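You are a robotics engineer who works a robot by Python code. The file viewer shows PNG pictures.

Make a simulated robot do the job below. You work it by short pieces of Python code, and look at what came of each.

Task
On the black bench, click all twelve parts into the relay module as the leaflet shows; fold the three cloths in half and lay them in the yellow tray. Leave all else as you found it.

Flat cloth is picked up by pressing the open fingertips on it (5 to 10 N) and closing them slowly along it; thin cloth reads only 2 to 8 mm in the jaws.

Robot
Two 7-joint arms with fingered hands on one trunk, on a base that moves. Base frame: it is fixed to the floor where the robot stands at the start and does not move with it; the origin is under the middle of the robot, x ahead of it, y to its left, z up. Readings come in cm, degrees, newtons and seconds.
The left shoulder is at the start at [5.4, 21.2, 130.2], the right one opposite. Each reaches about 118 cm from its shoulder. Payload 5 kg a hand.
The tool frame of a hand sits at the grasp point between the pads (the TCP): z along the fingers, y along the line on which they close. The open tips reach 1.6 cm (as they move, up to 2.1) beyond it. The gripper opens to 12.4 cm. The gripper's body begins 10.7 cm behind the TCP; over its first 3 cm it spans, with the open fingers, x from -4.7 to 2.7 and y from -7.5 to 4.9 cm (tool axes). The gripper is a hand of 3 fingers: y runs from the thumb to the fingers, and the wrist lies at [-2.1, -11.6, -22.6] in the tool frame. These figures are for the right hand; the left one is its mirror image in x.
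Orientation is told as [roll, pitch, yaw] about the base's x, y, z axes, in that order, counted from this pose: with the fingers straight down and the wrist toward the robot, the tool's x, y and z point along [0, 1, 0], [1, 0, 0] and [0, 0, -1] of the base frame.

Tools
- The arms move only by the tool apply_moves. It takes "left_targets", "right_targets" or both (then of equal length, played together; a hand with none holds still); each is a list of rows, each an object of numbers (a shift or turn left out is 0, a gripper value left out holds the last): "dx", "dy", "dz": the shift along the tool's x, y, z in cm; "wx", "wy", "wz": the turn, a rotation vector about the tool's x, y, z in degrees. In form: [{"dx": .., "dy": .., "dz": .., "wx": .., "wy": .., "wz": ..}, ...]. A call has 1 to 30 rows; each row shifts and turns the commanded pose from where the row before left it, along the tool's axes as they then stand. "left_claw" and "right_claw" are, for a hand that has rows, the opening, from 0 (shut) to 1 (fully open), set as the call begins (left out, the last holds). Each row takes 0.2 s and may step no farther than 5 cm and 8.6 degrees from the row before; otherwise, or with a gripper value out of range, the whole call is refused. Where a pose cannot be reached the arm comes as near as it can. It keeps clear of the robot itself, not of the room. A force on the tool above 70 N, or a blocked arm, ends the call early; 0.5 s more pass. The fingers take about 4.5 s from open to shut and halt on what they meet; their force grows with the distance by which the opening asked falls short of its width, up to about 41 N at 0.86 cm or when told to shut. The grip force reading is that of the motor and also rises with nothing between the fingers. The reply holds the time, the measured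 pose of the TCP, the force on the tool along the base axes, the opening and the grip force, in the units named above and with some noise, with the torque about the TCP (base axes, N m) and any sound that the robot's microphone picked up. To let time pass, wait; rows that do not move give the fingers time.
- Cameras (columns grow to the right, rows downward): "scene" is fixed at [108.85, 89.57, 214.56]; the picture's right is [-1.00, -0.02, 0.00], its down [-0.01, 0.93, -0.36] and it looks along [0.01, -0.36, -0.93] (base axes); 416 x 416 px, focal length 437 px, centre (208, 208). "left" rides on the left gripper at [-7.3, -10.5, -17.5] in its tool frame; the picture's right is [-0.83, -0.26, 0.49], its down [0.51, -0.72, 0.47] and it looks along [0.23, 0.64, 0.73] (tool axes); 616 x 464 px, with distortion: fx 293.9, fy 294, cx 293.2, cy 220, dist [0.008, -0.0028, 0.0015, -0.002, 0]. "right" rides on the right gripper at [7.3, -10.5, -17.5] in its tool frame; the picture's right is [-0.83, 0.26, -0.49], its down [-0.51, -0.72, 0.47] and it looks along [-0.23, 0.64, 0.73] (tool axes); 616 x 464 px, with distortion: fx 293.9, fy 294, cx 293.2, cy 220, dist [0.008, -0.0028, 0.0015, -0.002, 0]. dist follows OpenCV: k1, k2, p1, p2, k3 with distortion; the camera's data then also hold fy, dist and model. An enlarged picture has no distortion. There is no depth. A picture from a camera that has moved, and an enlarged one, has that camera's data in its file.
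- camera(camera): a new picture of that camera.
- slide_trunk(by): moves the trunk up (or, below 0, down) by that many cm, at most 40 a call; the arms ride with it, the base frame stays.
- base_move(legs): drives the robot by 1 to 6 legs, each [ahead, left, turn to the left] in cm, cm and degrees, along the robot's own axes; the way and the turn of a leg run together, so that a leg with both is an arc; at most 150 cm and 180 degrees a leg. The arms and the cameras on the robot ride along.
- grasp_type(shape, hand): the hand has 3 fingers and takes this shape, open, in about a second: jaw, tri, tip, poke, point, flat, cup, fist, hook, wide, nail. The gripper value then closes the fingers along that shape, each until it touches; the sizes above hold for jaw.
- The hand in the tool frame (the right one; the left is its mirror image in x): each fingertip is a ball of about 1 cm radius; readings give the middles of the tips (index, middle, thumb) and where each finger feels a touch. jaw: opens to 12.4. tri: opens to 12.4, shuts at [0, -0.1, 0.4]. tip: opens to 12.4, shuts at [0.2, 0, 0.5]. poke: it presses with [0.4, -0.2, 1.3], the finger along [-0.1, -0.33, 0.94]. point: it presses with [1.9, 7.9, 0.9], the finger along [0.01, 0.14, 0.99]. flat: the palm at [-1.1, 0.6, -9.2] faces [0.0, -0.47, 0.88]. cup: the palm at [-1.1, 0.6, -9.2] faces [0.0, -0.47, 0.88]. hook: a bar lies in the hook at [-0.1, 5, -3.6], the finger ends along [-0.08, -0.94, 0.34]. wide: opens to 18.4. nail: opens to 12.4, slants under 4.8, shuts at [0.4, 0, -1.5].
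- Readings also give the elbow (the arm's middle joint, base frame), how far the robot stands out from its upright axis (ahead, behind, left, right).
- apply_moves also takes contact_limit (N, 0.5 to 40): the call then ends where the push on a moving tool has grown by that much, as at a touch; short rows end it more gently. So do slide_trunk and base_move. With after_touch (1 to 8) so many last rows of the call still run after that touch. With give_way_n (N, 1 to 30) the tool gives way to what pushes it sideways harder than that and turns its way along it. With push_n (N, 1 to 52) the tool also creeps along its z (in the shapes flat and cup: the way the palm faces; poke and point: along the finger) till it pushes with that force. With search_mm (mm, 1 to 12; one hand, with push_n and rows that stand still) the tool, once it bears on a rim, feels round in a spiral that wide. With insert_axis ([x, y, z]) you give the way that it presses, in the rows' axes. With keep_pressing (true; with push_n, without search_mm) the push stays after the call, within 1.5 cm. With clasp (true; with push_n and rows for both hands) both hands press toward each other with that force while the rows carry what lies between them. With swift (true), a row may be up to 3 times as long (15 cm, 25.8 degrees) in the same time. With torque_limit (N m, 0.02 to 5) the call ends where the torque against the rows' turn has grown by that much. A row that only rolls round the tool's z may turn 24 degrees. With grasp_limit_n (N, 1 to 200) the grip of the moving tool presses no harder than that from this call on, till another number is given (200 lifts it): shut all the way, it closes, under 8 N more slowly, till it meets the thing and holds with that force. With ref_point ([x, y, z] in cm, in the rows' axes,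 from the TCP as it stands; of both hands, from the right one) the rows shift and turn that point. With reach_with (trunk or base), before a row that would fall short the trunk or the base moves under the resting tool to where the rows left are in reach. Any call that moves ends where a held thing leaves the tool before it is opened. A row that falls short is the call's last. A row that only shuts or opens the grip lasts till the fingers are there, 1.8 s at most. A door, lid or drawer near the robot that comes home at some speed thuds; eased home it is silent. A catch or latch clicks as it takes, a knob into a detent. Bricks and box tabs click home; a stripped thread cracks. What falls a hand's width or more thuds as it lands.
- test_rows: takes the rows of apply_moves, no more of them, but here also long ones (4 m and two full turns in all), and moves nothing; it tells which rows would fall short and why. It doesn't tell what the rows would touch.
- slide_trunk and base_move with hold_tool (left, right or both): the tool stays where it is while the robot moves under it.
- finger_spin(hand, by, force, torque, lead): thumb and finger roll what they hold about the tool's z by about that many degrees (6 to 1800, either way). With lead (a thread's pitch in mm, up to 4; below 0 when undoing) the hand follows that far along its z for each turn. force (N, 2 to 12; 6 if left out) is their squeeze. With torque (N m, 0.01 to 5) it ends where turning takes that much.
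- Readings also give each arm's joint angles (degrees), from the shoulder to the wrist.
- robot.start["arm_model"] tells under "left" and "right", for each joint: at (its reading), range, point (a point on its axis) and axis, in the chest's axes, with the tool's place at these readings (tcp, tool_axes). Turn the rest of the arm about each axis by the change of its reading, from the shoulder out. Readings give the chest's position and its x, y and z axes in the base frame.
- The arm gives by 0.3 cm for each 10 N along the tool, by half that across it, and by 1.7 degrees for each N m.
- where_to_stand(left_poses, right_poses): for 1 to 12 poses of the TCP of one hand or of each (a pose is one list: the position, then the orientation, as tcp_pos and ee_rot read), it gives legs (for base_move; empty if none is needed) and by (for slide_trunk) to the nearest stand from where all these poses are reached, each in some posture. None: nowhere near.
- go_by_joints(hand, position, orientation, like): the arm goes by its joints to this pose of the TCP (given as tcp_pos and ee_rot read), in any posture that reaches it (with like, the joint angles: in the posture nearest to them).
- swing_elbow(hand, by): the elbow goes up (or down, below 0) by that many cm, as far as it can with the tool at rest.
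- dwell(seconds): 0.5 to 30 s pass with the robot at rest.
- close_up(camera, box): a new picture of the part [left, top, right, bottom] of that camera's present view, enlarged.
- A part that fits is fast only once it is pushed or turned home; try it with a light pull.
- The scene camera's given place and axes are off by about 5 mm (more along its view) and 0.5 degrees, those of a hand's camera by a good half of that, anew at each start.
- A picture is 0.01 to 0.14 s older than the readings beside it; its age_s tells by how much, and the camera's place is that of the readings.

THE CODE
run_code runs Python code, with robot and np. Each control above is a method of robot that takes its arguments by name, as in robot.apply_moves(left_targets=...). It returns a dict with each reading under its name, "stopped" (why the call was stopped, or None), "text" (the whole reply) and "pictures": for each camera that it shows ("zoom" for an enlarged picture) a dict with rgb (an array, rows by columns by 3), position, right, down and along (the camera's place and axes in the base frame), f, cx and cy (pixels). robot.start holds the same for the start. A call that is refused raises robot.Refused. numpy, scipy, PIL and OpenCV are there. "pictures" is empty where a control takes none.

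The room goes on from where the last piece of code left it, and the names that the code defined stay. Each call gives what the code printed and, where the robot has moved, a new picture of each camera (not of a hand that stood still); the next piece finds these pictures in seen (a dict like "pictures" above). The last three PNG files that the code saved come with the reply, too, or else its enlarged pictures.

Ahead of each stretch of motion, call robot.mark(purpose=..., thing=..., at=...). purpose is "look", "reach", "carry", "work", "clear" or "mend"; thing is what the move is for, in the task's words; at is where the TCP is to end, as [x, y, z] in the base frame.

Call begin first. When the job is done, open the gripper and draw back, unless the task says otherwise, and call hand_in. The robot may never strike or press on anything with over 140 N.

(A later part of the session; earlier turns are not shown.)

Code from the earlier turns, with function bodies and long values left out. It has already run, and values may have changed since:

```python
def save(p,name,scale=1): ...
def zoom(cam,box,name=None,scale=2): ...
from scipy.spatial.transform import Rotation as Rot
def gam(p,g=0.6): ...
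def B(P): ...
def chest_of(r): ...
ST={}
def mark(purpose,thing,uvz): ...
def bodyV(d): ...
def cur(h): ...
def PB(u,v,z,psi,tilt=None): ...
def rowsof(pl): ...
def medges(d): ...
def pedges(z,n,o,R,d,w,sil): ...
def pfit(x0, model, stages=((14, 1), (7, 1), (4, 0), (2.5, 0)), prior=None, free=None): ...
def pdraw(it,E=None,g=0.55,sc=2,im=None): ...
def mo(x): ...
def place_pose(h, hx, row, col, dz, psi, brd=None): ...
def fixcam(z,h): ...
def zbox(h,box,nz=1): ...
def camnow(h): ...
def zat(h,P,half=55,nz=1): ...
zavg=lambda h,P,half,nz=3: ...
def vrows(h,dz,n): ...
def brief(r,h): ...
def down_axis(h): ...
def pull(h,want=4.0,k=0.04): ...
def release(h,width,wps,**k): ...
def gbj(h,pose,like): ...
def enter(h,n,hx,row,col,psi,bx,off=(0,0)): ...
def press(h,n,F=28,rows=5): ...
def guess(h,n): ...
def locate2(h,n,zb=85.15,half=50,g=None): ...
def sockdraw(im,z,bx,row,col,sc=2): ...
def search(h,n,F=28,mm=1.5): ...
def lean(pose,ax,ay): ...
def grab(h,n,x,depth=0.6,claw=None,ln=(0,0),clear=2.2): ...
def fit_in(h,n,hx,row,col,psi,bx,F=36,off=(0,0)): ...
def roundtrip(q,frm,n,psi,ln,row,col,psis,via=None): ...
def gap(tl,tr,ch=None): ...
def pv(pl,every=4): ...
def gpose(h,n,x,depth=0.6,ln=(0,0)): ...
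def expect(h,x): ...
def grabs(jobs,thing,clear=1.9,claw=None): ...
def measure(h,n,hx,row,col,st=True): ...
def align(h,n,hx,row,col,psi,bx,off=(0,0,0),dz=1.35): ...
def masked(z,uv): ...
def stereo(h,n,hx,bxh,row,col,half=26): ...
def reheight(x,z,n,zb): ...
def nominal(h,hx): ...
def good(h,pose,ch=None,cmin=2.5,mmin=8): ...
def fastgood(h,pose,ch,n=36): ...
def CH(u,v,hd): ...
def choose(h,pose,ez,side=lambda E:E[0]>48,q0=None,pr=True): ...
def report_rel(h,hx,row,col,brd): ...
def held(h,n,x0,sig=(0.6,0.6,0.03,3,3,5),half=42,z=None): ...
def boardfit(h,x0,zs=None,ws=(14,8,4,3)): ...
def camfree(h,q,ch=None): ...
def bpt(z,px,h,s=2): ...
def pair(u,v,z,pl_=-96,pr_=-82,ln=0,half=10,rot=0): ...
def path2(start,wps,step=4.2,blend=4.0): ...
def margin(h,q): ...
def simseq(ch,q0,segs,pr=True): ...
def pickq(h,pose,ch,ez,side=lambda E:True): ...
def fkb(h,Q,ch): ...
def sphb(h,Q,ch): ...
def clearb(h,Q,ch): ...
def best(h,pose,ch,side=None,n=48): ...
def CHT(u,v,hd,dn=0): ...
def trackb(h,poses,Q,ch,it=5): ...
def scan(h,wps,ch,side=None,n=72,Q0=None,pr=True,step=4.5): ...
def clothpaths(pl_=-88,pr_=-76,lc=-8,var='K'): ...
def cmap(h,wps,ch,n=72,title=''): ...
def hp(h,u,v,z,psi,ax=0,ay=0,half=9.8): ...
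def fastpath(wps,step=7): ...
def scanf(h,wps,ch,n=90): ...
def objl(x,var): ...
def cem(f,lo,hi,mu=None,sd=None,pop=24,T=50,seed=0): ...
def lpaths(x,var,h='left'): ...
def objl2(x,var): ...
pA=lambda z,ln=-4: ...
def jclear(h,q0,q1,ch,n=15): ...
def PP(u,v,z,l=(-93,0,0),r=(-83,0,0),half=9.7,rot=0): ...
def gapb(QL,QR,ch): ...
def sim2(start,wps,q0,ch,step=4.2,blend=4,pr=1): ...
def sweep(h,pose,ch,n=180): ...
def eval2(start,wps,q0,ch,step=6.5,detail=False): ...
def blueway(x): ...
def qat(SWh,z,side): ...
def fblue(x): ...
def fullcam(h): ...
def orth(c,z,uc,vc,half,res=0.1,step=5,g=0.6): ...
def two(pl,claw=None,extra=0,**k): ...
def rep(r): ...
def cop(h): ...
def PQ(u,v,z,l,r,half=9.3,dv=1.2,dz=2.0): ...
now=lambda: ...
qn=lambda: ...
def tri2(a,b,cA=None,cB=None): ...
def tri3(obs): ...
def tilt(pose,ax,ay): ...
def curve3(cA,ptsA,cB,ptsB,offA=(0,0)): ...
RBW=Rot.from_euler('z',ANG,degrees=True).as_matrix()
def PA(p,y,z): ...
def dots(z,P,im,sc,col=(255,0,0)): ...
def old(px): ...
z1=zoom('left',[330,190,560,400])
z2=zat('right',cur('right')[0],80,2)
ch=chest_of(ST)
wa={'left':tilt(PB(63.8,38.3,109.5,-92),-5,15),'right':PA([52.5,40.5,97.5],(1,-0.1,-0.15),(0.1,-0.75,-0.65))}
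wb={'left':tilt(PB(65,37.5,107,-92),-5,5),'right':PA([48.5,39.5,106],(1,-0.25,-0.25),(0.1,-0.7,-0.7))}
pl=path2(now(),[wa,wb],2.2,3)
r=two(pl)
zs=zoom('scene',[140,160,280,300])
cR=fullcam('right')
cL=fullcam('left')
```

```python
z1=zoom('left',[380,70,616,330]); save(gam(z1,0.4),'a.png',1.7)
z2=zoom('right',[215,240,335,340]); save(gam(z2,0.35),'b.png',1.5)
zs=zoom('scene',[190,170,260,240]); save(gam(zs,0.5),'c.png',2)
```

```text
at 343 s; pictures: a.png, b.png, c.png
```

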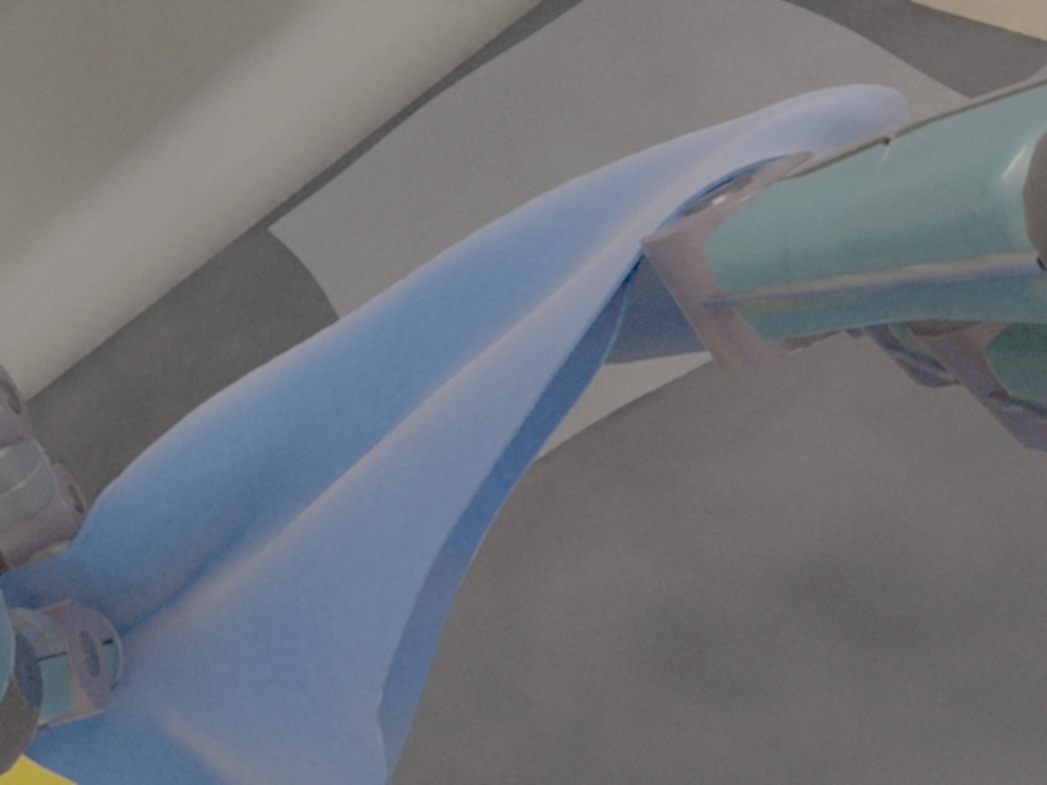

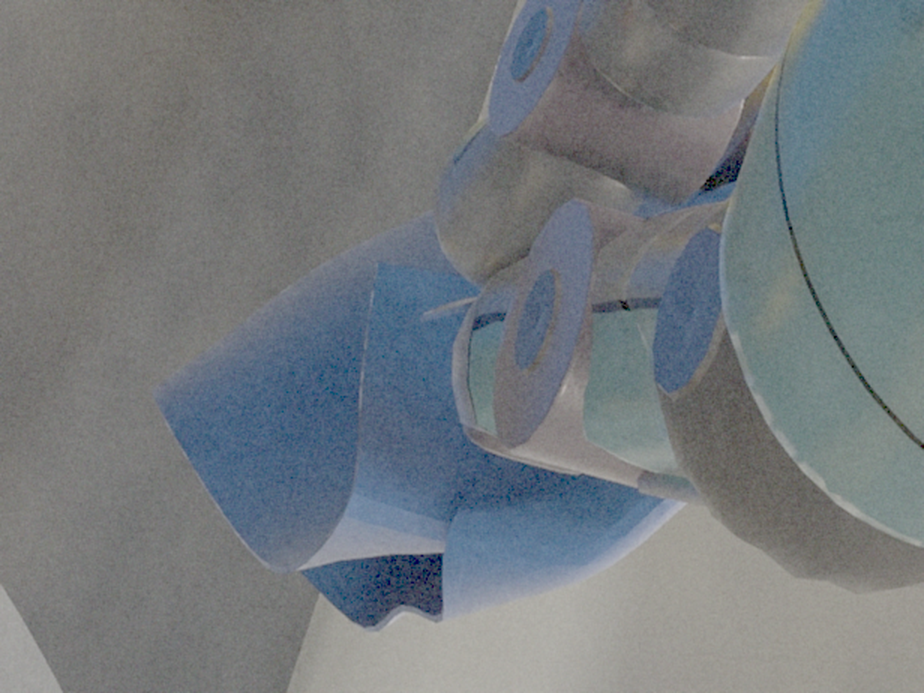

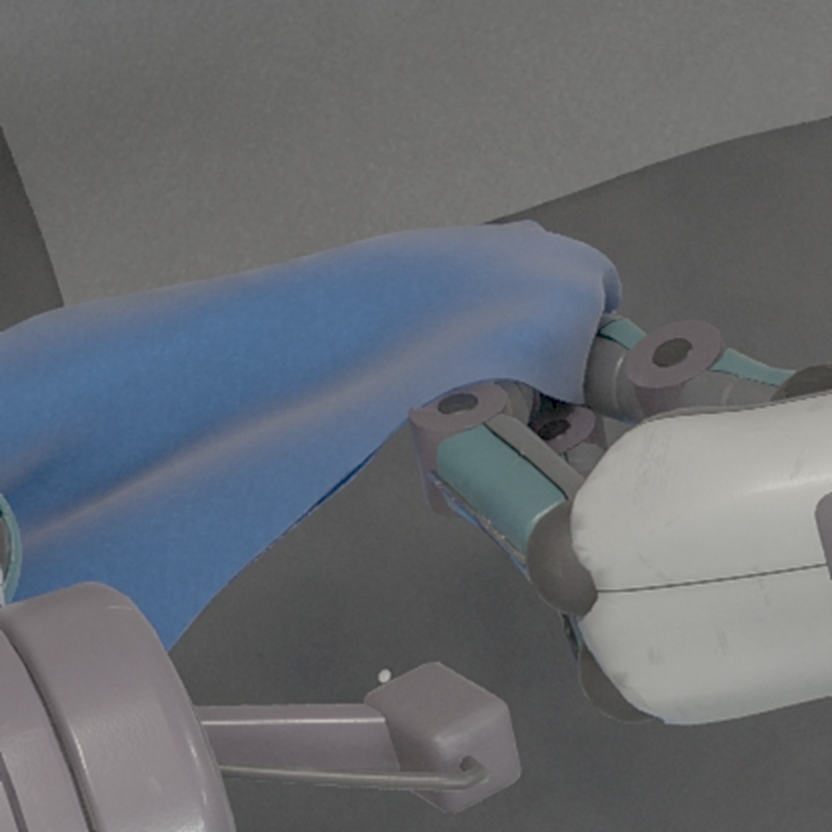

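```python
ch=chest_of(ST)
def rotv(pose,ax,deg): return pose[0],Rot.from_rotvec(RBW@np.array(ax,float)*np.radians(deg)).as_matrix()@pose[1]
def kway(x):
    lp1,la1,ly1,lp2,la2,ly2,lp3,la3,ly3,v1,ry1,rp1,rz1,ry2,rp2,rz2=x
    def RP(p,yaw,pit,rz): return lean(rotv(PA(p,(1,0,0),(0,-np.sin(np.radians(pit)),-np.cos(np.radians(pit)))),(0,0,1),yaw),0,0)[0], rotv(PA(p,(1,0,0),(0,-np.sin(np.radians(pit)),-np.cos(np.radians(pit)))),(0,0,1),yaw)[1]@Rot.from_euler('z',rz,degrees=True).as_matrix()
    return [{'left':tilt(PB(81,v1,101,lp1),la1,ly1),'right':RP([63.5,v1-1,101.5],ry1,rp1,rz1)},
            {'left':tilt(PB(96,35.5,98.5,lp2),la2,ly2),'right':RP([80.3,27.5,99],ry2,rp2,rz2)},
            {'left':tilt(PB(96,36.5,94.5,lp2),la2,ly2),'right':RP([81.3,26.5,94.5],ry2,rp2,rz2)},
            {'left':tilt(PB(96.7,30,88,lp3),la3,ly3),'right':RP([79.7,35,89],ry2,rp2,rz2)}]
def fk_(x):
    s,_=eval2(now(),kway(x),qn(),ch); pen=0.001*((x[6]+90)**2+3*x[7]**2+x[8]**2+0.3*x[4]**2+0.3*x[13]**2+0.5*(x[14]-45)**2+0.3*(x[15]-35)**2)
    return min(s.min(),6)+0.1*np.minimum(s,7).mean()-pen,np.round(s,1)
p,R=cur('right'); print(np.round(RBW.T@R,2))
w=kway([-90,0,0,-90,0,0,-90,0,0,35,-10,45,25,-10,45,25]); print(np.round(RBW.T@w[0]['right'][1],2))
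lo=np.array([-105,-28,-10,-100,-25,-5,-95,-12,0,31,-35,25,-10,-35,25,-10.]); hi=np.array([-70,10,25,-65,10,28,-70,10,22,39,15,60,50,15,60,55.])
xk,n_=cem(fk_,lo,hi,pop=40,T=70); print(n_,np.round(xk,1),fk_(xk))
w=kway(xk); q1=sim2(now(),w[:3],qn(),ch); sim2(w[2],w[3:],q1,ch,step=1.5)
```

```text
[[-0.    1.    0.1 ]
 [ 0.71  0.07 -0.7 ]
 [-0.71  0.06 -0.7 ]]
[[ 0.53  0.84 -0.12]
 [ 0.56 -0.45 -0.7 ]
 [-0.64  0.3  -0.71]]
3280 [-90.4 -19.1  14.8 -65.   -4.7   4.9 -88.7  -0.7   2.1  33.   -0.8  57.5  36.5   4.2  38.9  31.5] (np.float64(5.282181530868597), array([4.8, 6.8, 4.9, 4.8, 6.3]))
  left  clear 5.3 ('fore', 'lampH') @8/13 marg 33 j4 @0 q4 71..111 end [ 49  30 -23  71  37 -61  -5] [ 68  86 109]
  right clear 5.1 ('fore', 'shelf') @7/13 marg 11 j4 @0 q4 65..133 end [ 78   2 -97  65   6 -62  57] [ 27  36 121]
  gap (np.float64(3.5), 'cam', 'palm', 8)
  left  clear 5.2 ('elbow', 'lampH') @6/11 marg 31 j4 @10 q4 33..70 end [ 64  20 -26  33  58 -58 -49] [ 67  74 116]
  right clear 4.8 ('cam', 'counter') @10/11 marg 22 j2 @10 q4 65..69 end [ 73  -1 -99  69   1 -69  62] [ 27  38 117]
  gap (np.float64(3.0), 'cam', 'palm', 5)
at 343 s; pictures: none, as the robot has not moved
```

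```python
pl=path2(now(),w[:2],3.4,4); print(len(pl['left']),robot.test_rows(**rowsof(pl))['text'].split('\n')[0])
print(np.round([np.linalg.norm(a[0]-b[0]) for a,b in zip(pl['left'],pl['right'])],1))
mark('carry','blue cloth',B(w[-1]['left'][0]))
r=two(pl)
zs=zoom('scene',[20,170,170,320]); save(gam(zs),'c.png',2)
cR=fullcam('right'); cL=fullcam('left'); save(np.hstack([gam(cL,0.5),gam(cR,0.5)]),'a.png',1.3)
```

```text
14 every row is in reach
[18.1 18.2 18.4 18.6 18.9 19.1 19.3 19.2 18.7 18.3 18.  17.7 17.7 17.6]
t 346.1 stopped None []
  left  [95.81 35.36 98.42] F [-3.4, -4.4, 0.6] T [-0.12, -0.12, 0.06] w 0.34 g 17.7 el [ 69.  85. 110.] [ 52  30 -24  72  38 -65  -4] (4.0, 'fore', 'lampH')
        tips [[-0.86, 1.32, 0.43], [1.57, 0.39, 0.3], [-0.39, -0.57, 0.04]] touch None
  right [80.34 27.78 99.1 ] F [2.9, 4.6, -1.1] T [-0.06, 0.1, 0.19] w 0.0 g 15.9 el [ 26.  34. 123.] [ 80   4 -95  72   8 -67  56] (6.1, 'elbow', 'shelf')
        tips [[0.92, 0.24, 0.5], [-1.44, 0.76, 0.74], [-0.22, -0.88, 0.26]] touch None
at 346 s; pictures: scene, right, left, c.png, a.png
```

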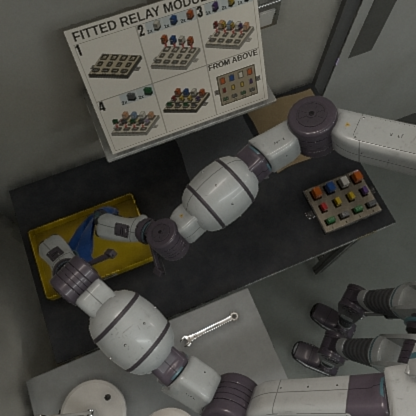

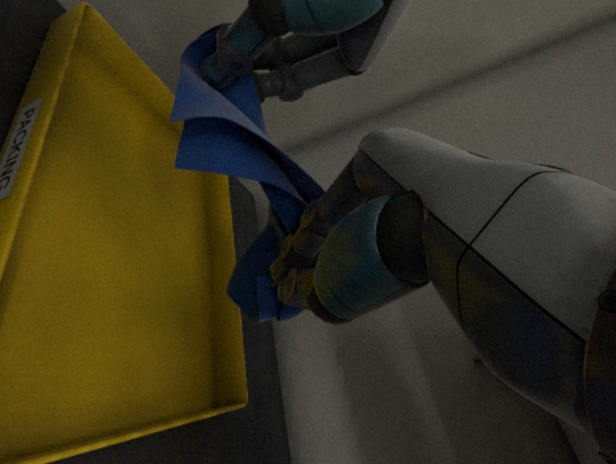

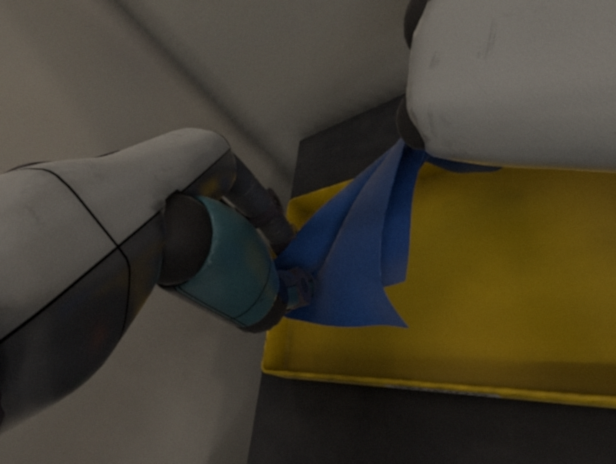

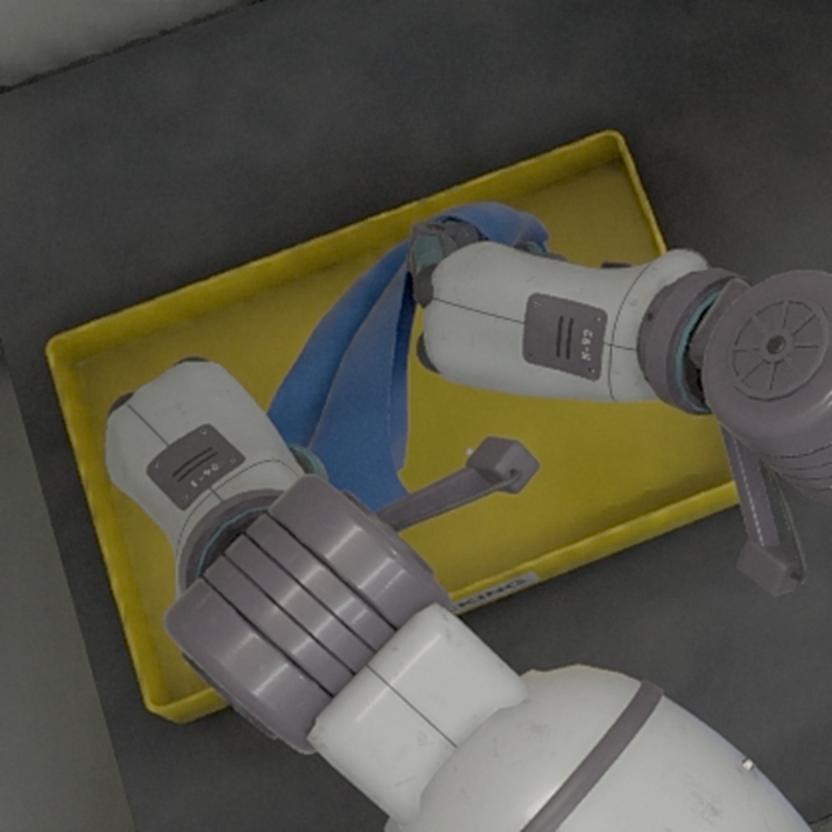

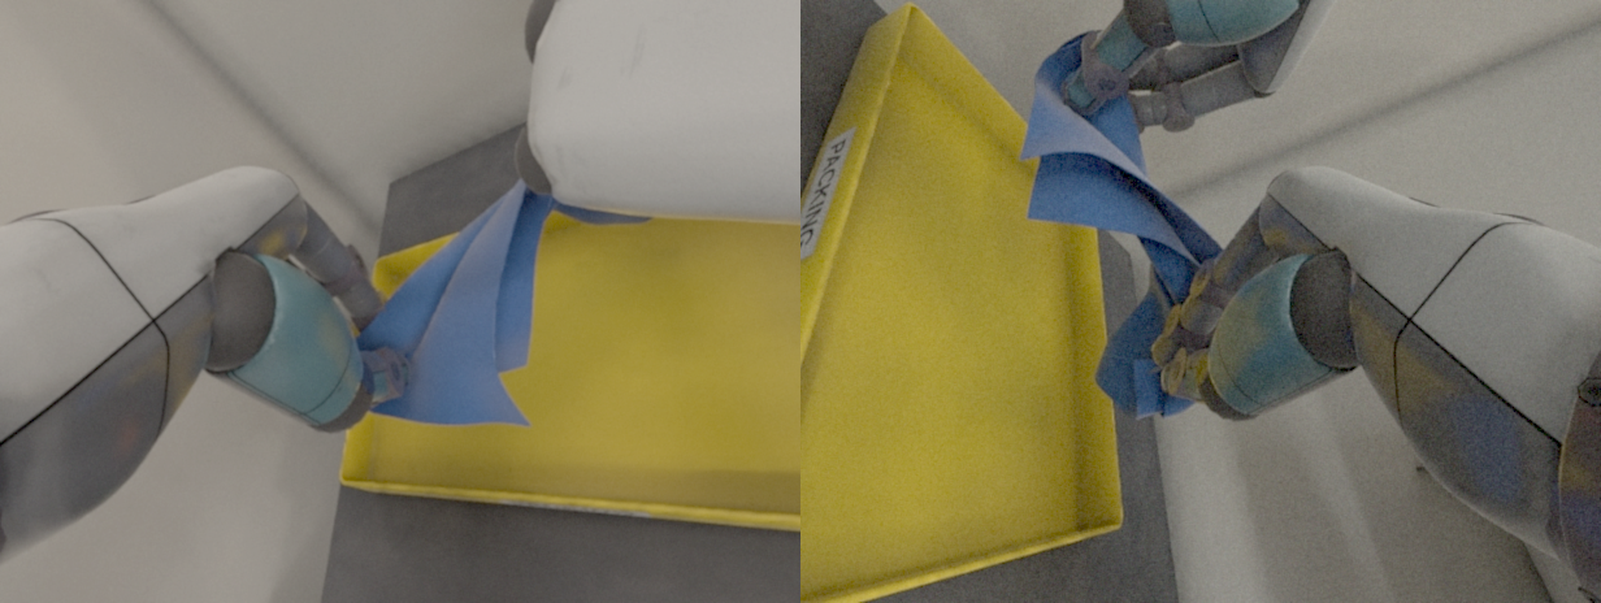

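```python
print('front-left',tri2((407,327),(170,123)),'back-left',tri2((405,281),(175,168)))
z2=zoom('right',[200,190,360,340]); save(gam(z2,0.35),'b.png',1.5)
z1=zoom('left',[370,110,530,230]); save(gam(z1,0.35),'a.png',1.5)
print('loop low',tri2((500,169),(228,291)))
```

```text
front-left (array([88.1, 38.2, 96.8]), np.float64(0.33)) back-left (array([88.9, 34.4, 93.9]), np.float64(0.28))
loop low (array([81.8, 25.8, 92.4]), np.float64(0.21))
at 346 s; pictures: b.png, a.png
```

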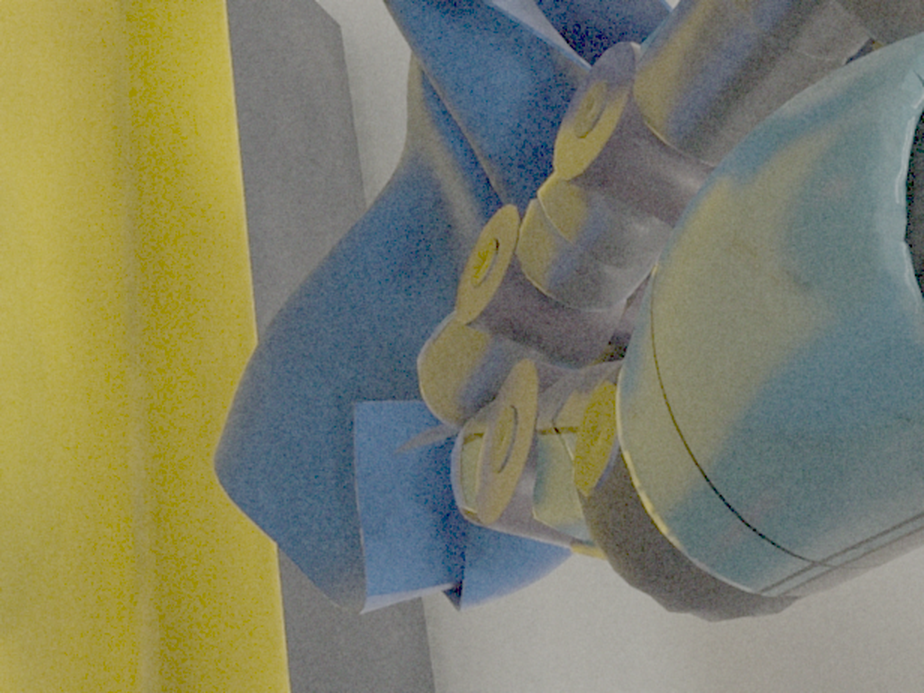

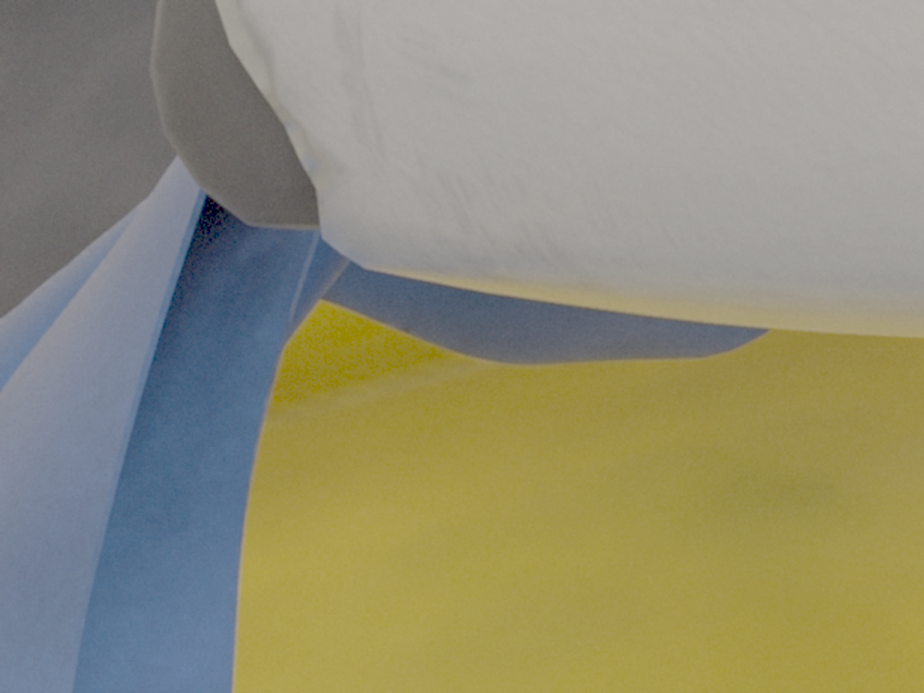

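```python
ch=chest_of(ST)
def RO(p,yaw=35,pit=45):
    a=np.radians(yaw); d=np.array([np.sin(a),-np.cos(a),0]); b=np.radians(pit)
    return PA(p,-d*np.sin(b)+np.array([0,0,-np.cos(b)]),d*np.cos(b)+np.array([0,0,-np.sin(b)]))
print(np.round(RBW.T@cur('right')[1],2)); print(np.round(RBW.T@RO([0,0,0])[1],2), np.degrees(Rot.from_matrix(cur('right')[1].T@RO([0,0,0])[1]).as_rotvec()))
for yaw,pit in ((35,45),(45,40),(35,35),(50,35)):
    A={'left':tilt(PB(96.3,35,96.5,-68),-4,5),'right':RO([80.3,28,97.5],yaw,pit)}
    Bw={'left':tilt(PB(96.5,35.5,93.5,-70),-4,5),'right':RO([80.3,27,94],yaw,pit)}
    C={'left':tilt(PB(97,30,88,-88),-1,3),'right':RO([79,34.5,90.5],yaw,pit)}
    print(yaw,pit); q1=sim2(now(),[A],qn(),ch); sim2(A,[Bw,C],q1,ch,step=1.5,blend=1.5)
```

```text
[[ 0.47  0.88  0.05]
 [ 0.7  -0.34 -0.62]
 [-0.53  0.33 -0.78]]
[[-0.82 -0.41  0.41]
 [-0.57  0.58 -0.58]
 [ 0.   -0.71 -0.71]] [ -19.52  -19.98 -142.57]
35 45
  left  clear 4.7 ('elbow', 'lampH') @0/22 marg 50 j6 @0 q4 68..72 end [ 53  29 -24  68  40 -63  -9] [ 69  84 110]
  right clear 3.3 ('fore', 'shelf') @7/22 marg 13 j2 @21 q4 42..74 end [  95  -10 -114   42  100  -68 -125] [ 35  41 134]
  gap (np.float64(3.4), 'cam', 'palm', 2)
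  left  clear 4.9 ('elbow', 'lampH') @0/11 marg 32 j4 @10 q4 34..68 end [ 64  20 -26  34  57 -57 -48] [ 67  74 116]
  right clear 4.7 ('cam', 'shelf') @1/11 marg 12 j2 @3 q4 38..49 end [  92  -11 -118   49   96  -63 -115] [ 35  41 132]
  gap (np.float64(3.4), 'fore', 'wrist', 10)
45 40
  left  clear 4.7 ('elbow', 'lampH') @0/23 marg 50 j6 @0 q4 68..72 end [ 53  29 -24  68  40 -63  -9] [ 69  84 110]
  right clear 3.4 ('fore', 'shelf') @7/23 marg 16 j2 @22 q4 52..74 end [  99   -7 -121   52  101  -58 -128] [ 34  38 137]
  gap (np.float64(3.3), 'cam', 'palm', 2)
  left  clear 4.9 ('elbow', 'lampH') @0/11 marg 32 j4 @10 q4 34..68 end [ 64  20 -26  34  57 -57 -48] [ 67  74 116]
  right clear 4.5 ('cam', 'shelf') @0/11 marg 14 j2 @10 q4 49..58 end [  96   -9 -125   58   96  -53 -118] [ 35  40 135]
  gap (np.float64(4.7), 'fore', 'wrist', 10)
35 35
  left  clear 4.7 ('elbow', 'lampH') @0/22 marg 50 j6 @0 q4 68..72 end [ 53  29 -24  68  40 -63  -9] [ 69  84 110]
  right clear 4.2 ('fore', 'shelf') @7/22 marg 15 j2 @21 q4 53..73 end [  98   -8 -120   53   92  -58 -112] [ 34  39 136]
  gap (np.float64(3.2), 'cam', 'palm', 3)
  left  clear 4.9 ('elbow', 'lampH') @0/11 marg 32 j4 @10 q4 34..68 end [ 64  20 -26  34  57 -57 -48] [ 67  74 116]
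  right clear 4.4 ('palm', 'tray') @10/11 marg 13 j2 @10 q4 50..58 end [  95  -10 -124   58   87  -55 -102] [ 35  40 134]
  gap (np.float64(3.0), 'fore', 'wrist', 10)
50 35
  left  clear 4.7 ('elbow', 'lampH') @0/23 marg 50 j6 @0 q4 68..72 end [ 53  29 -24  68  40 -63  -9] [ 69  84 110]
  right clear 3.7 ('fore', 'shelf') @7/23 marg 14 j3 @14 q4 59..74 end [ 102   -6 -128   59  101  -49 -127] [ 33  38 140]
  gap (np.float64(3.3), 'cam', 'palm', 2)
  left  clear 4.9 ('elbow', 'lampH') @0/11 marg 32 j4 @10 q4 34..68 end [ 64  20 -26  34  57 -57 -48] [ 67  74 116]
  right clear 4.1 ('palm', 'tray') @10/11 marg 13 j2 @10 q4 56..63 end [ 100  -10 -133   63   95  -44 -115] [ 35  40 138]
  gap (np.float64(6.2), 'fore', 'wrist', 10)
at 346 s; pictures: none, as the robot has not moved
```

```python
def RQ(p,yaw,pit,rz):
    a=rotv(PA(p,(1,0,0),(0,-np.sin(np.radians(pit)),-np.cos(np.radians(pit)))),(0,0,1),yaw); return a[0],a[1]@Rot.from_euler('z',rz,degrees=True).as_matrix()
for yaw,pit,rz in ((10,45,-55),(20,45,-60),(15,50,-50),(25,50,-65)):
    A={'left':tilt(PB(96.3,35,96.5,-68),-4,5),'right':RQ([80.3,28.5,97.5],yaw,pit,rz)}
    Bw={'left':tilt(PB(96.5,35.5,93.5,-70),-4,5),'right':RQ([80.3,27,94],yaw,pit,rz)}
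    C={'left':tilt(PB(97,30,88,-88),-1,3),'right':RQ([79.3,34.5,90],yaw,pit,rz)}
    print(yaw,pit,rz,np.round(RBW.T@C['right'][1],2).T.tolist(),np.round(np.degrees(Rot.from_matrix(cur('right')[1].T@C['right'][1]).as_rotvec()))); q1=sim2(now(),[A],qn(),ch); sim2(A,[Bw,C],q1,ch,step=1.5,blend=1.5)
```

```text
10 45 -55 [[-0.88, 0.26, -0.41], [0.46, 0.67, -0.58], [0.12, -0.7, -0.71]] [ -3.  -8. -91.]
  left  clear 4.7 ('elbow', 'lampH') @0/15 marg 50 j6 @0 q4 68..72 end [ 53  29 -24  68  40 -63  -9] [ 69  84 110]
  right clear 4.0 ('fore', 'shelf') @6/15 marg 20 j2 @14 q4 54..73 end [  93   -3 -107   54   84  -53  -63] [ 31  36 133]
  gap (np.float64(3.0), 'cam', 'palm', 9)
  left  clear 4.9 ('elbow', 'lampH') @0/11 marg 32 j4 @10 q4 34..68 end [ 64  20 -26  34  57 -57 -48] [ 67  74 116]
  right clear 5.6 ('palm', 'tray') @10/11 marg 18 j2 @10 q4 50..58 end [  89   -5 -112   58   77  -49  -53] [ 32  38 130]
  gap (np.float64(3.2), 'cam', 'palm', 0)
20 45 -60 [[-0.93, 0.04, -0.35], [0.26, 0.75, -0.61], [0.24, -0.66, -0.71]] [ -10.  -10. -103.]
  left  clear 4.7 ('elbow', 'lampH') @0/16 marg 50 j6 @0 q4 68..72 end [ 53  29 -24  68  40 -63  -9] [ 69  84 110]
  right clear 3.5 ('fore', 'shelf') @6/16 marg 20 j2 @15 q4 53..73 end [  94   -3 -110   53   92  -52  -81] [ 31  36 134]
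  gap (np.float64(3.3), 'cam', 'palm', 4)
  left  clear 4.9 ('elbow', 'lampH') @0/11 marg 32 j4 @10 q4 34..68 end [ 64  20 -26  34  57 -57 -48] [ 67  74 116]
  right clear 5.0 ('fore', 'shelf') @2/11 marg 18 j2 @10 q4 49..57 end [  91   -5 -114   57   87  -48  -71] [ 32  37 131]
  gap (np.float64(4.1), 'cam', 'palm', 0)
15 50 -50 [[-0.85, 0.2, -0.49], [0.49, 0.64, -0.59], [0.2, -0.74, -0.64]] [ -6. -14. -89.]
  left  clear 4.7 ('elbow', 'lampH') @0/15 marg 50 j6 @0 q4 68..72 end [ 53  29 -24  68  40 -63  -9] [ 69  84 110]
  right clear 4.2 ('fore', 'shelf') @7/15 marg 22 j2 @14 q4 60..73 end [  95   -1 -113   60   78  -45  -55] [ 30  35 135]
  gap (np.float64(3.1), 'cam', 'palm', 5)
  left  clear 4.9 ('elbow', 'lampH') @0/11 marg 32 j4 @10 q4 34..68 end [ 64  20 -26  34  57 -57 -48] [ 67  74 116]
  right clear 5.0 ('palm', 'tray') @10/11 marg 19 j2 @10 q4 57..63 end [  92   -4 -117   63   70  -43  -44] [ 32  37 132]
  gap (np.float64(3.9), 'cam', 'palm', 0)
25 50 -65 [[-0.94, -0.14, -0.32], [0.14, 0.71, -0.69], [0.32, -0.69, -0.64]] [ -12.  -17. -110.]
  left  clear 4.7 ('elbow', 'lampH') @0/17 marg 50 j6 @0 q4 68..72 end [ 53  29 -24  68  40 -63  -9] [ 69  84 110]
  right clear 3.8 ('fore', 'shelf') @6/17 marg 20 j2 @16 q4 56..73 end [  96   -3 -114   56   92  -51  -86] [ 32  36 135]
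  gap (np.float64(3.2), 'cam', 'palm', 4)
  left  clear 4.9 ('elbow', 'lampH') @0/11 marg 32 j4 @10 q4 34..68 end [ 64  20 -26  34  57 -57 -48] [ 67  74 116]
  right clear 4.8 ('palm', 'tray') @10/11 marg 17 j2 @10 q4 52..59 end [  93   -6 -119   59   86  -46  -76] [ 33  38 132]
  gap (np.float64(4.9), 'cam', 'palm', 0)
at 346 s; pictures: none, as the robot has not moved
```

```python
ro=(15,50,-52)
A={'left':tilt(PB(96.5,35,96.3,-68),-4,5),'right':RQ([80.2,29.3,97],*ro)}
sim2(now(),[A],qn(),ch); pl=path2(now(),[A],4.4,0); print(len(pl['left']),robot.test_rows(**rowsof(pl))['text'].split('\n')[0])
mark('carry','blue cloth',B(A['right'][0]))
r=two(pl)
zs=zoom('scene',[20,170,170,320]); save(gam(zs),'c.png',2)
cR=fullcam('right'); cL=fullcam('left'); save(np.hstack([gam(cL,0.5),gam(cR,0.5)]),'a.png',1.3)
```

```text
left  clear 4.7 ('elbow', 'lampH') @0/15 marg 50 j6 @0 q4 68..72 end [ 53  29 -24  68  40 -63  -9] [ 69  84 110]
  right clear 4.3 ('fore', 'shelf') @6/15 marg 21 j2 @14 q4 60..73 end [  95   -2 -113   60   79  -46  -57] [ 31  35 135]
  gap (np.float64(3.0), 'cam', 'palm', 6)
14 every row is in reach
t 349.3 stopped None []
  left  [96.76 35.14 96.37] F [-0.6, 0.3, -0.5] T [-0.08, -0.12, 0.03] w 0.34 g 17.8 el [ 69.  84. 110.] [ 53  30 -24  68  39 -62  -9] (4.5, 'elbow', 'lampH')
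        tips [[-0.86, 1.32, 0.43], [1.58, 0.26, 0.26], [-0.39, -0.57, 0.04]] touch None
  right [80.15 29.08 97.04] F [0.1, -0.3, -0.3] T [0.04, -0.01, 0.02] w 0.0 g 16.0 el [ 30.  35. 135.] [  95   -1 -112   60   78  -47  -57] (6.2, 'fore', 'shelf')
        tips [[0.86, 0.14, 0.41], [-1.57, 0.64, 0.69], [-0.29, -0.76, 0.35]] touch None
at 350 s; pictures: scene, right, left, c.png, a.png
```

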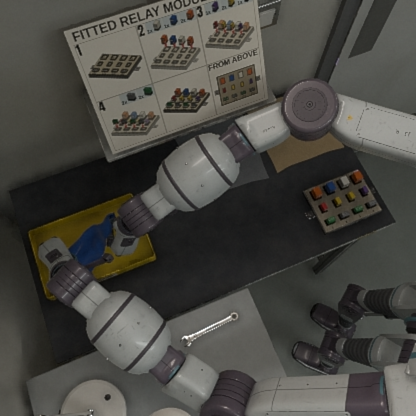

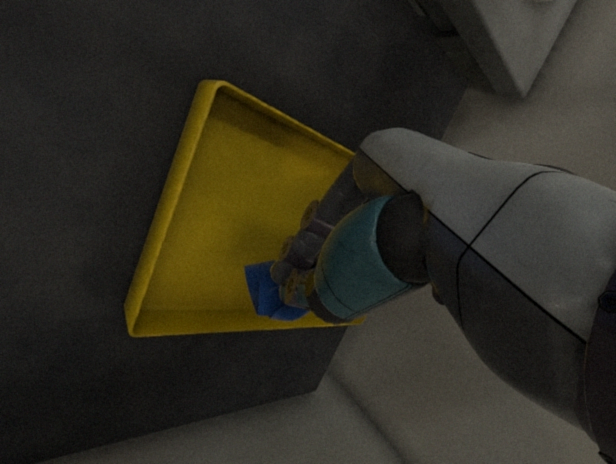

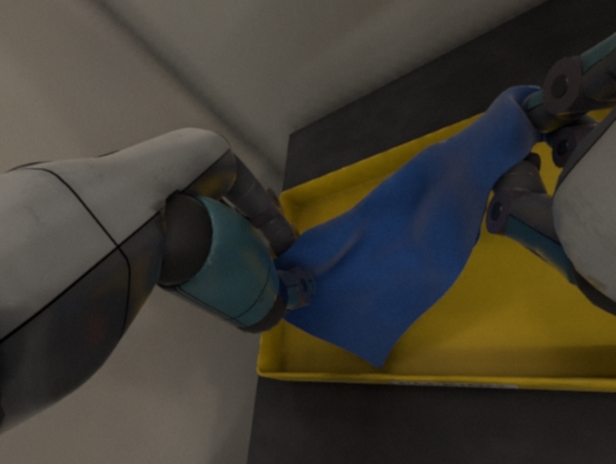

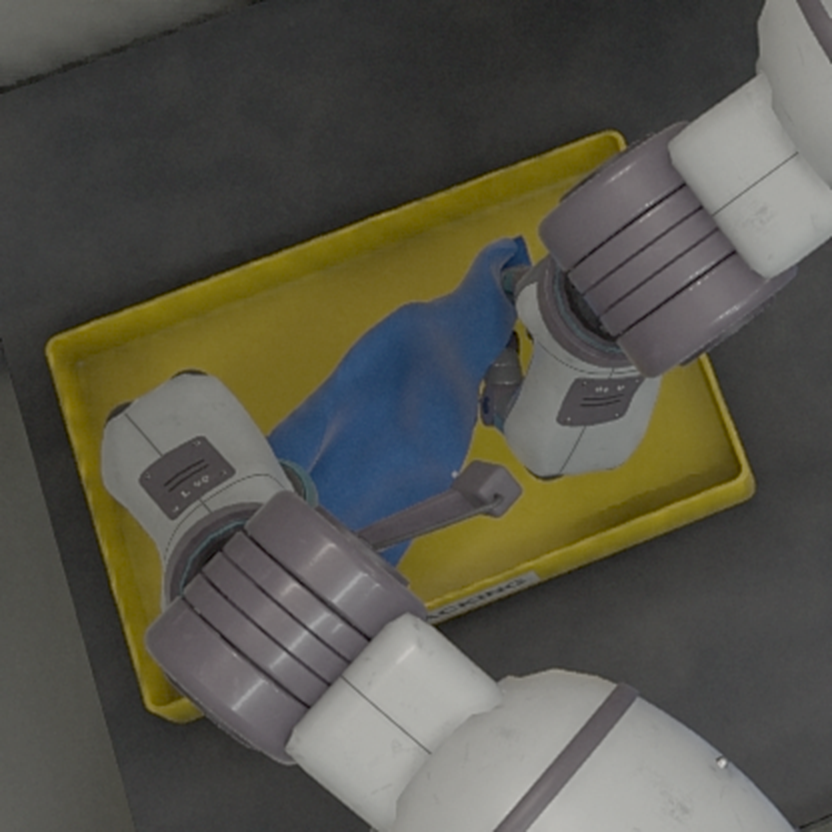

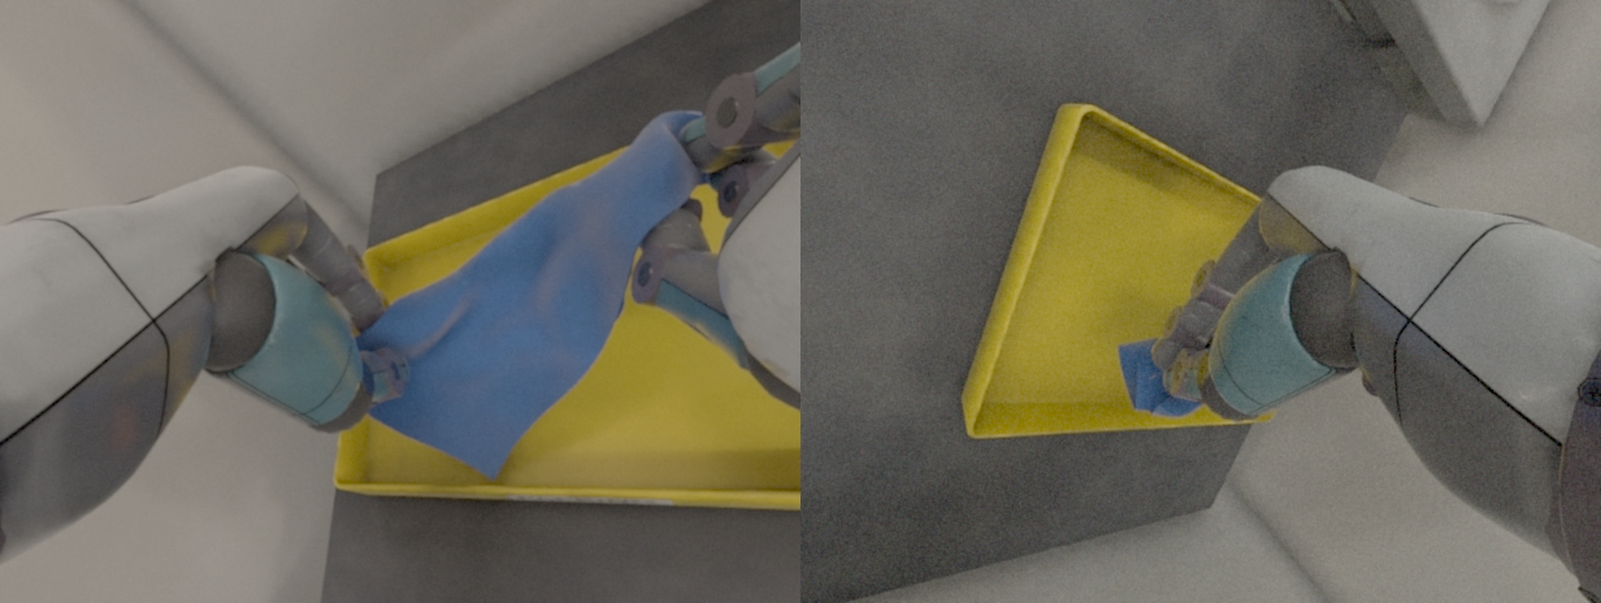

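```python
import inspect
s=robot.camera(camera='scene')['pictures']['scene']
l=robot.camera(camera='left')['pictures']['left']
r_=robot.camera(camera='right')['pictures']['right']
from PIL import Image
Image.fromarray(s['rgb']).resize((1040,1040),Image.LANCZOS).save('s.png')
Image.fromarray(l['rgb']).resize((1232,928),Image.LANCZOS).save('l.png')
Image.fromarray(r_['rgb']).resize((1232,928),Image.LANCZOS).save('r.png')
```

```text
at 350 s; pictures: s.png, l.png, r.png
```

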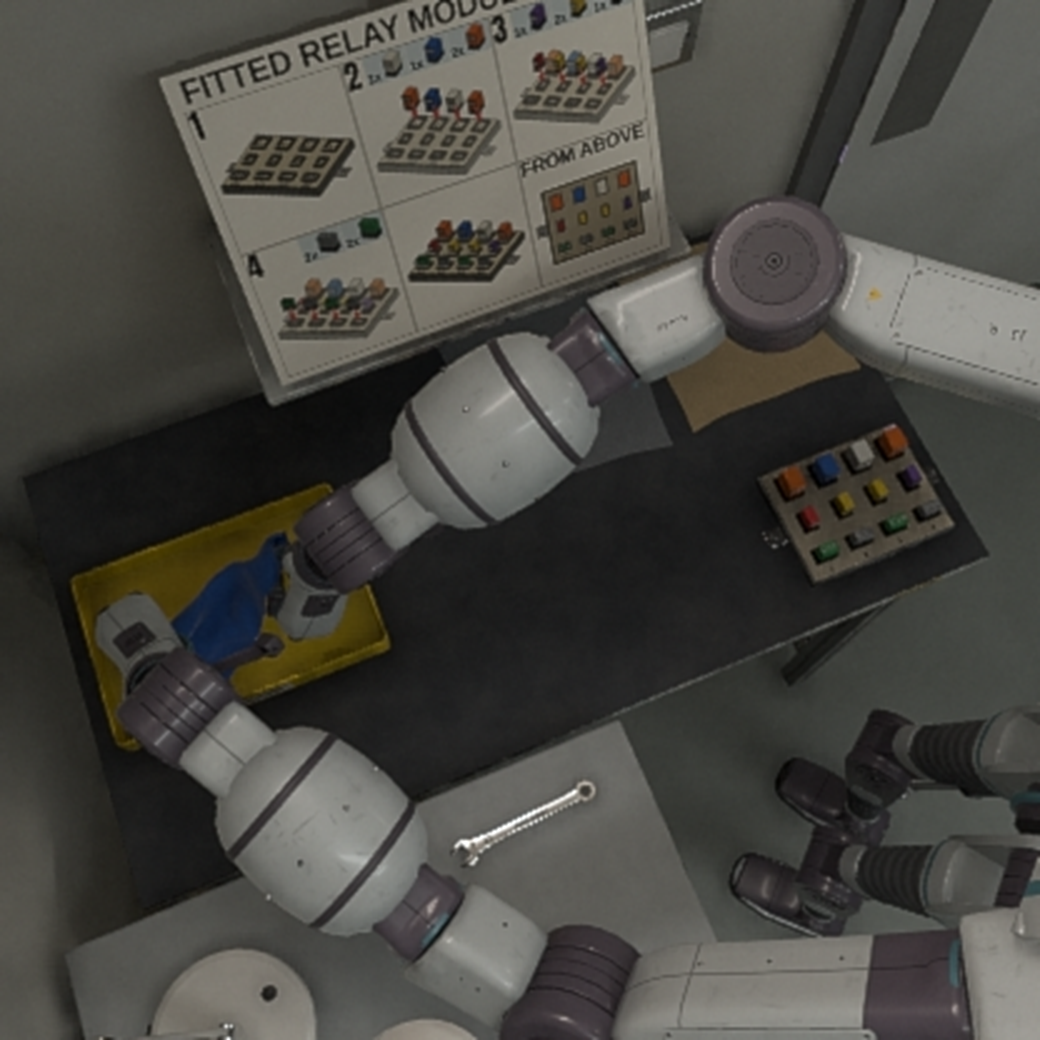

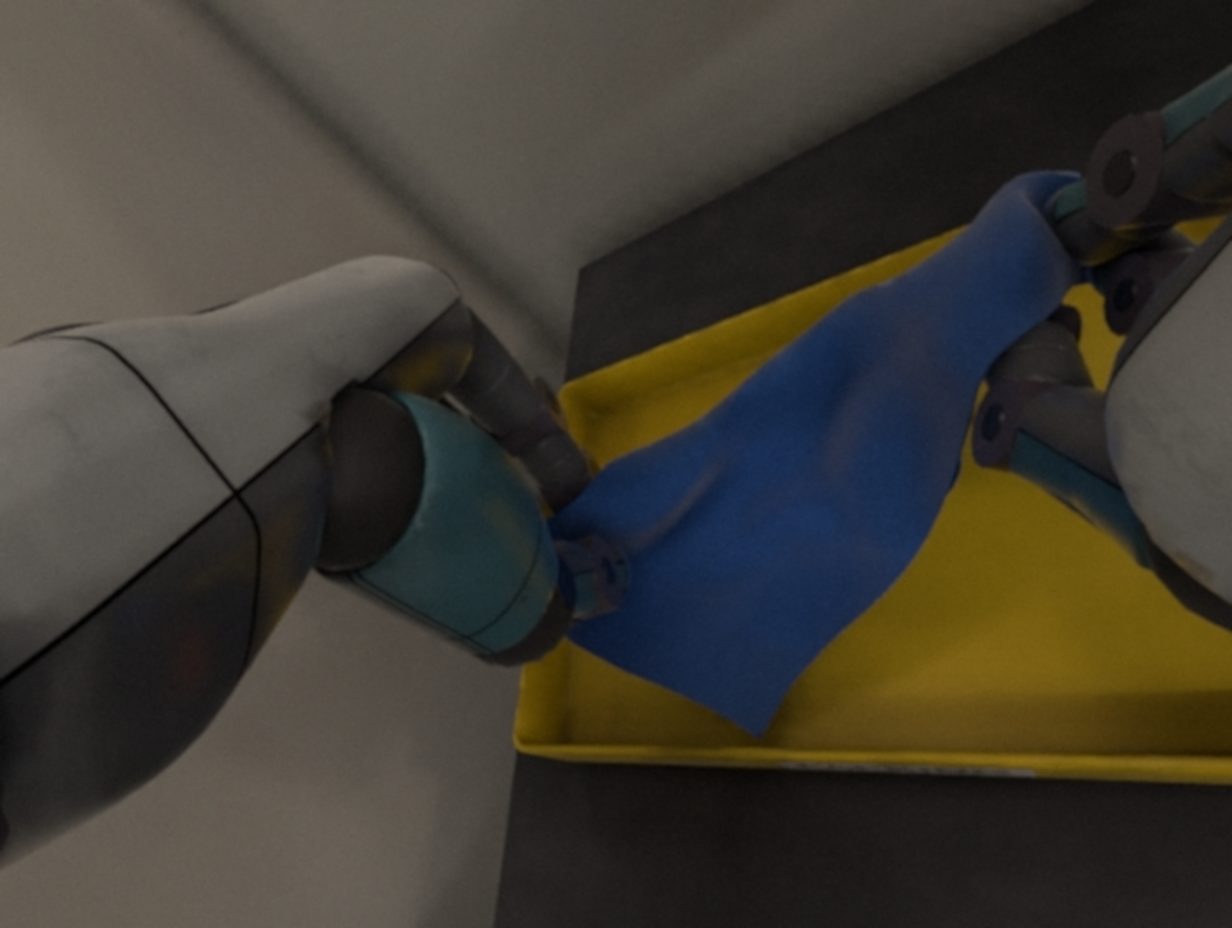

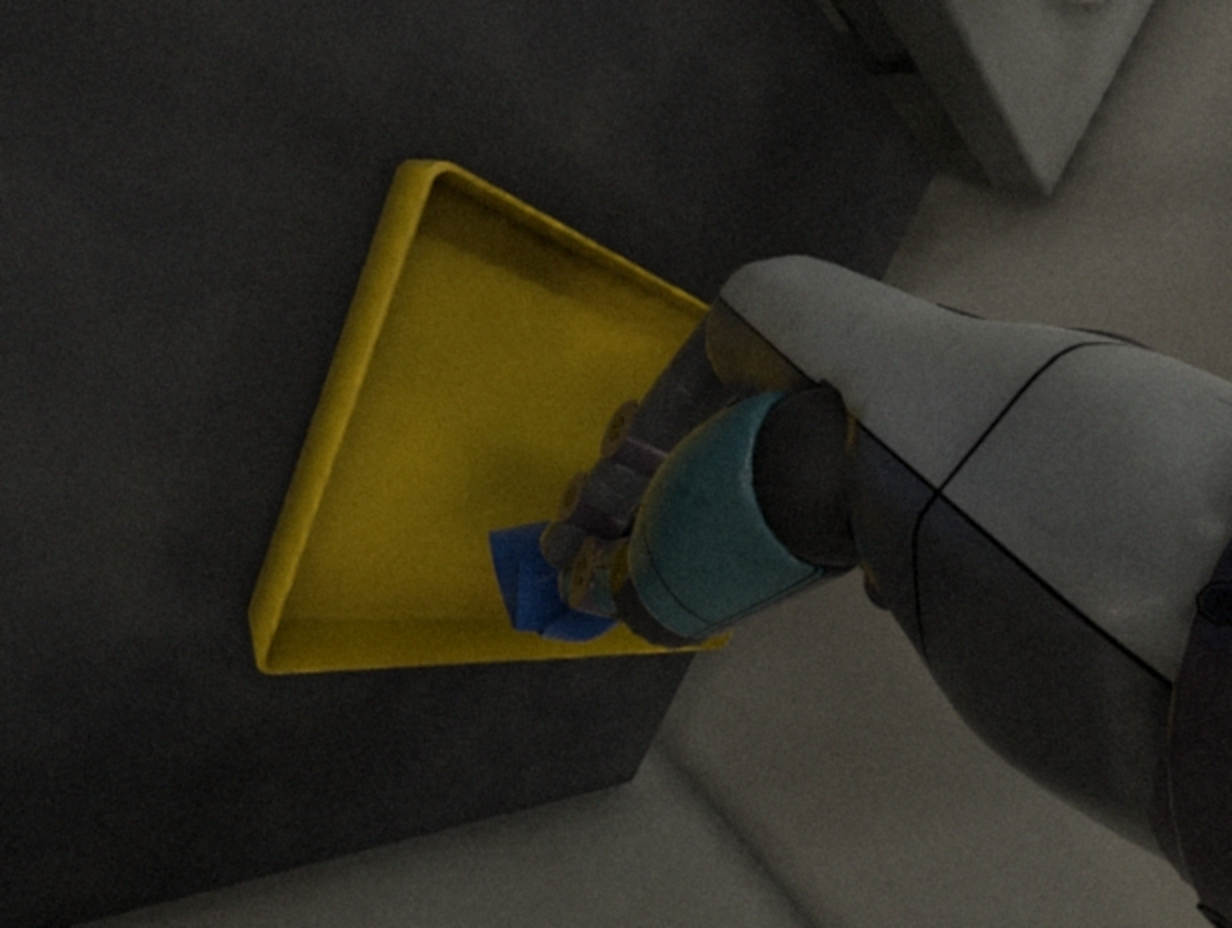

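```python
ch=chest_of(ST)
Bw={'left':tilt(PB(96.5,35.5,93.5,-70),-4,5),'right':RQ([80.3,27,94],*ro)}
C={'left':tilt(PB(97,30,88,-88),-1,3),'right':RQ([79.3,34.5,90],*ro)}
sim2(now(),[Bw,C],qn(),ch)
for h in ('left','right'):
    p,R=cur(h); print(h,np.round(B(p),1)); print(np.round(RBW.T@R,2))
z=zoom('scene',[20,180,170,310],'z.png',2.4)
```

```text
left  clear 5.0 ('elbow', 'lampH') @1/4 marg 33 j4 @3 q4 35..66 end [ 64  20 -26  35  58 -57 -48] [ 67  74 115]
  right clear 5.0 ('palm', 'tray') @3/4 marg 19 j2 @3 q4 58..63 end [  91   -4 -116   63   71  -44  -47] [ 32  37 131]
  gap (np.float64(4.4), 'cam', 'palm', 0)
left [96.8 35.1 96.4]
[[ 0.92  0.37  0.11]
 [ 0.38 -0.93 -0.03]
 [ 0.09  0.07 -0.99]]
right [80.1 29.1 97. ]
[[-0.86  0.47  0.2 ]
 [ 0.18  0.65 -0.74]
 [-0.47 -0.6  -0.64]]
at 350 s; pictures: z.png
```

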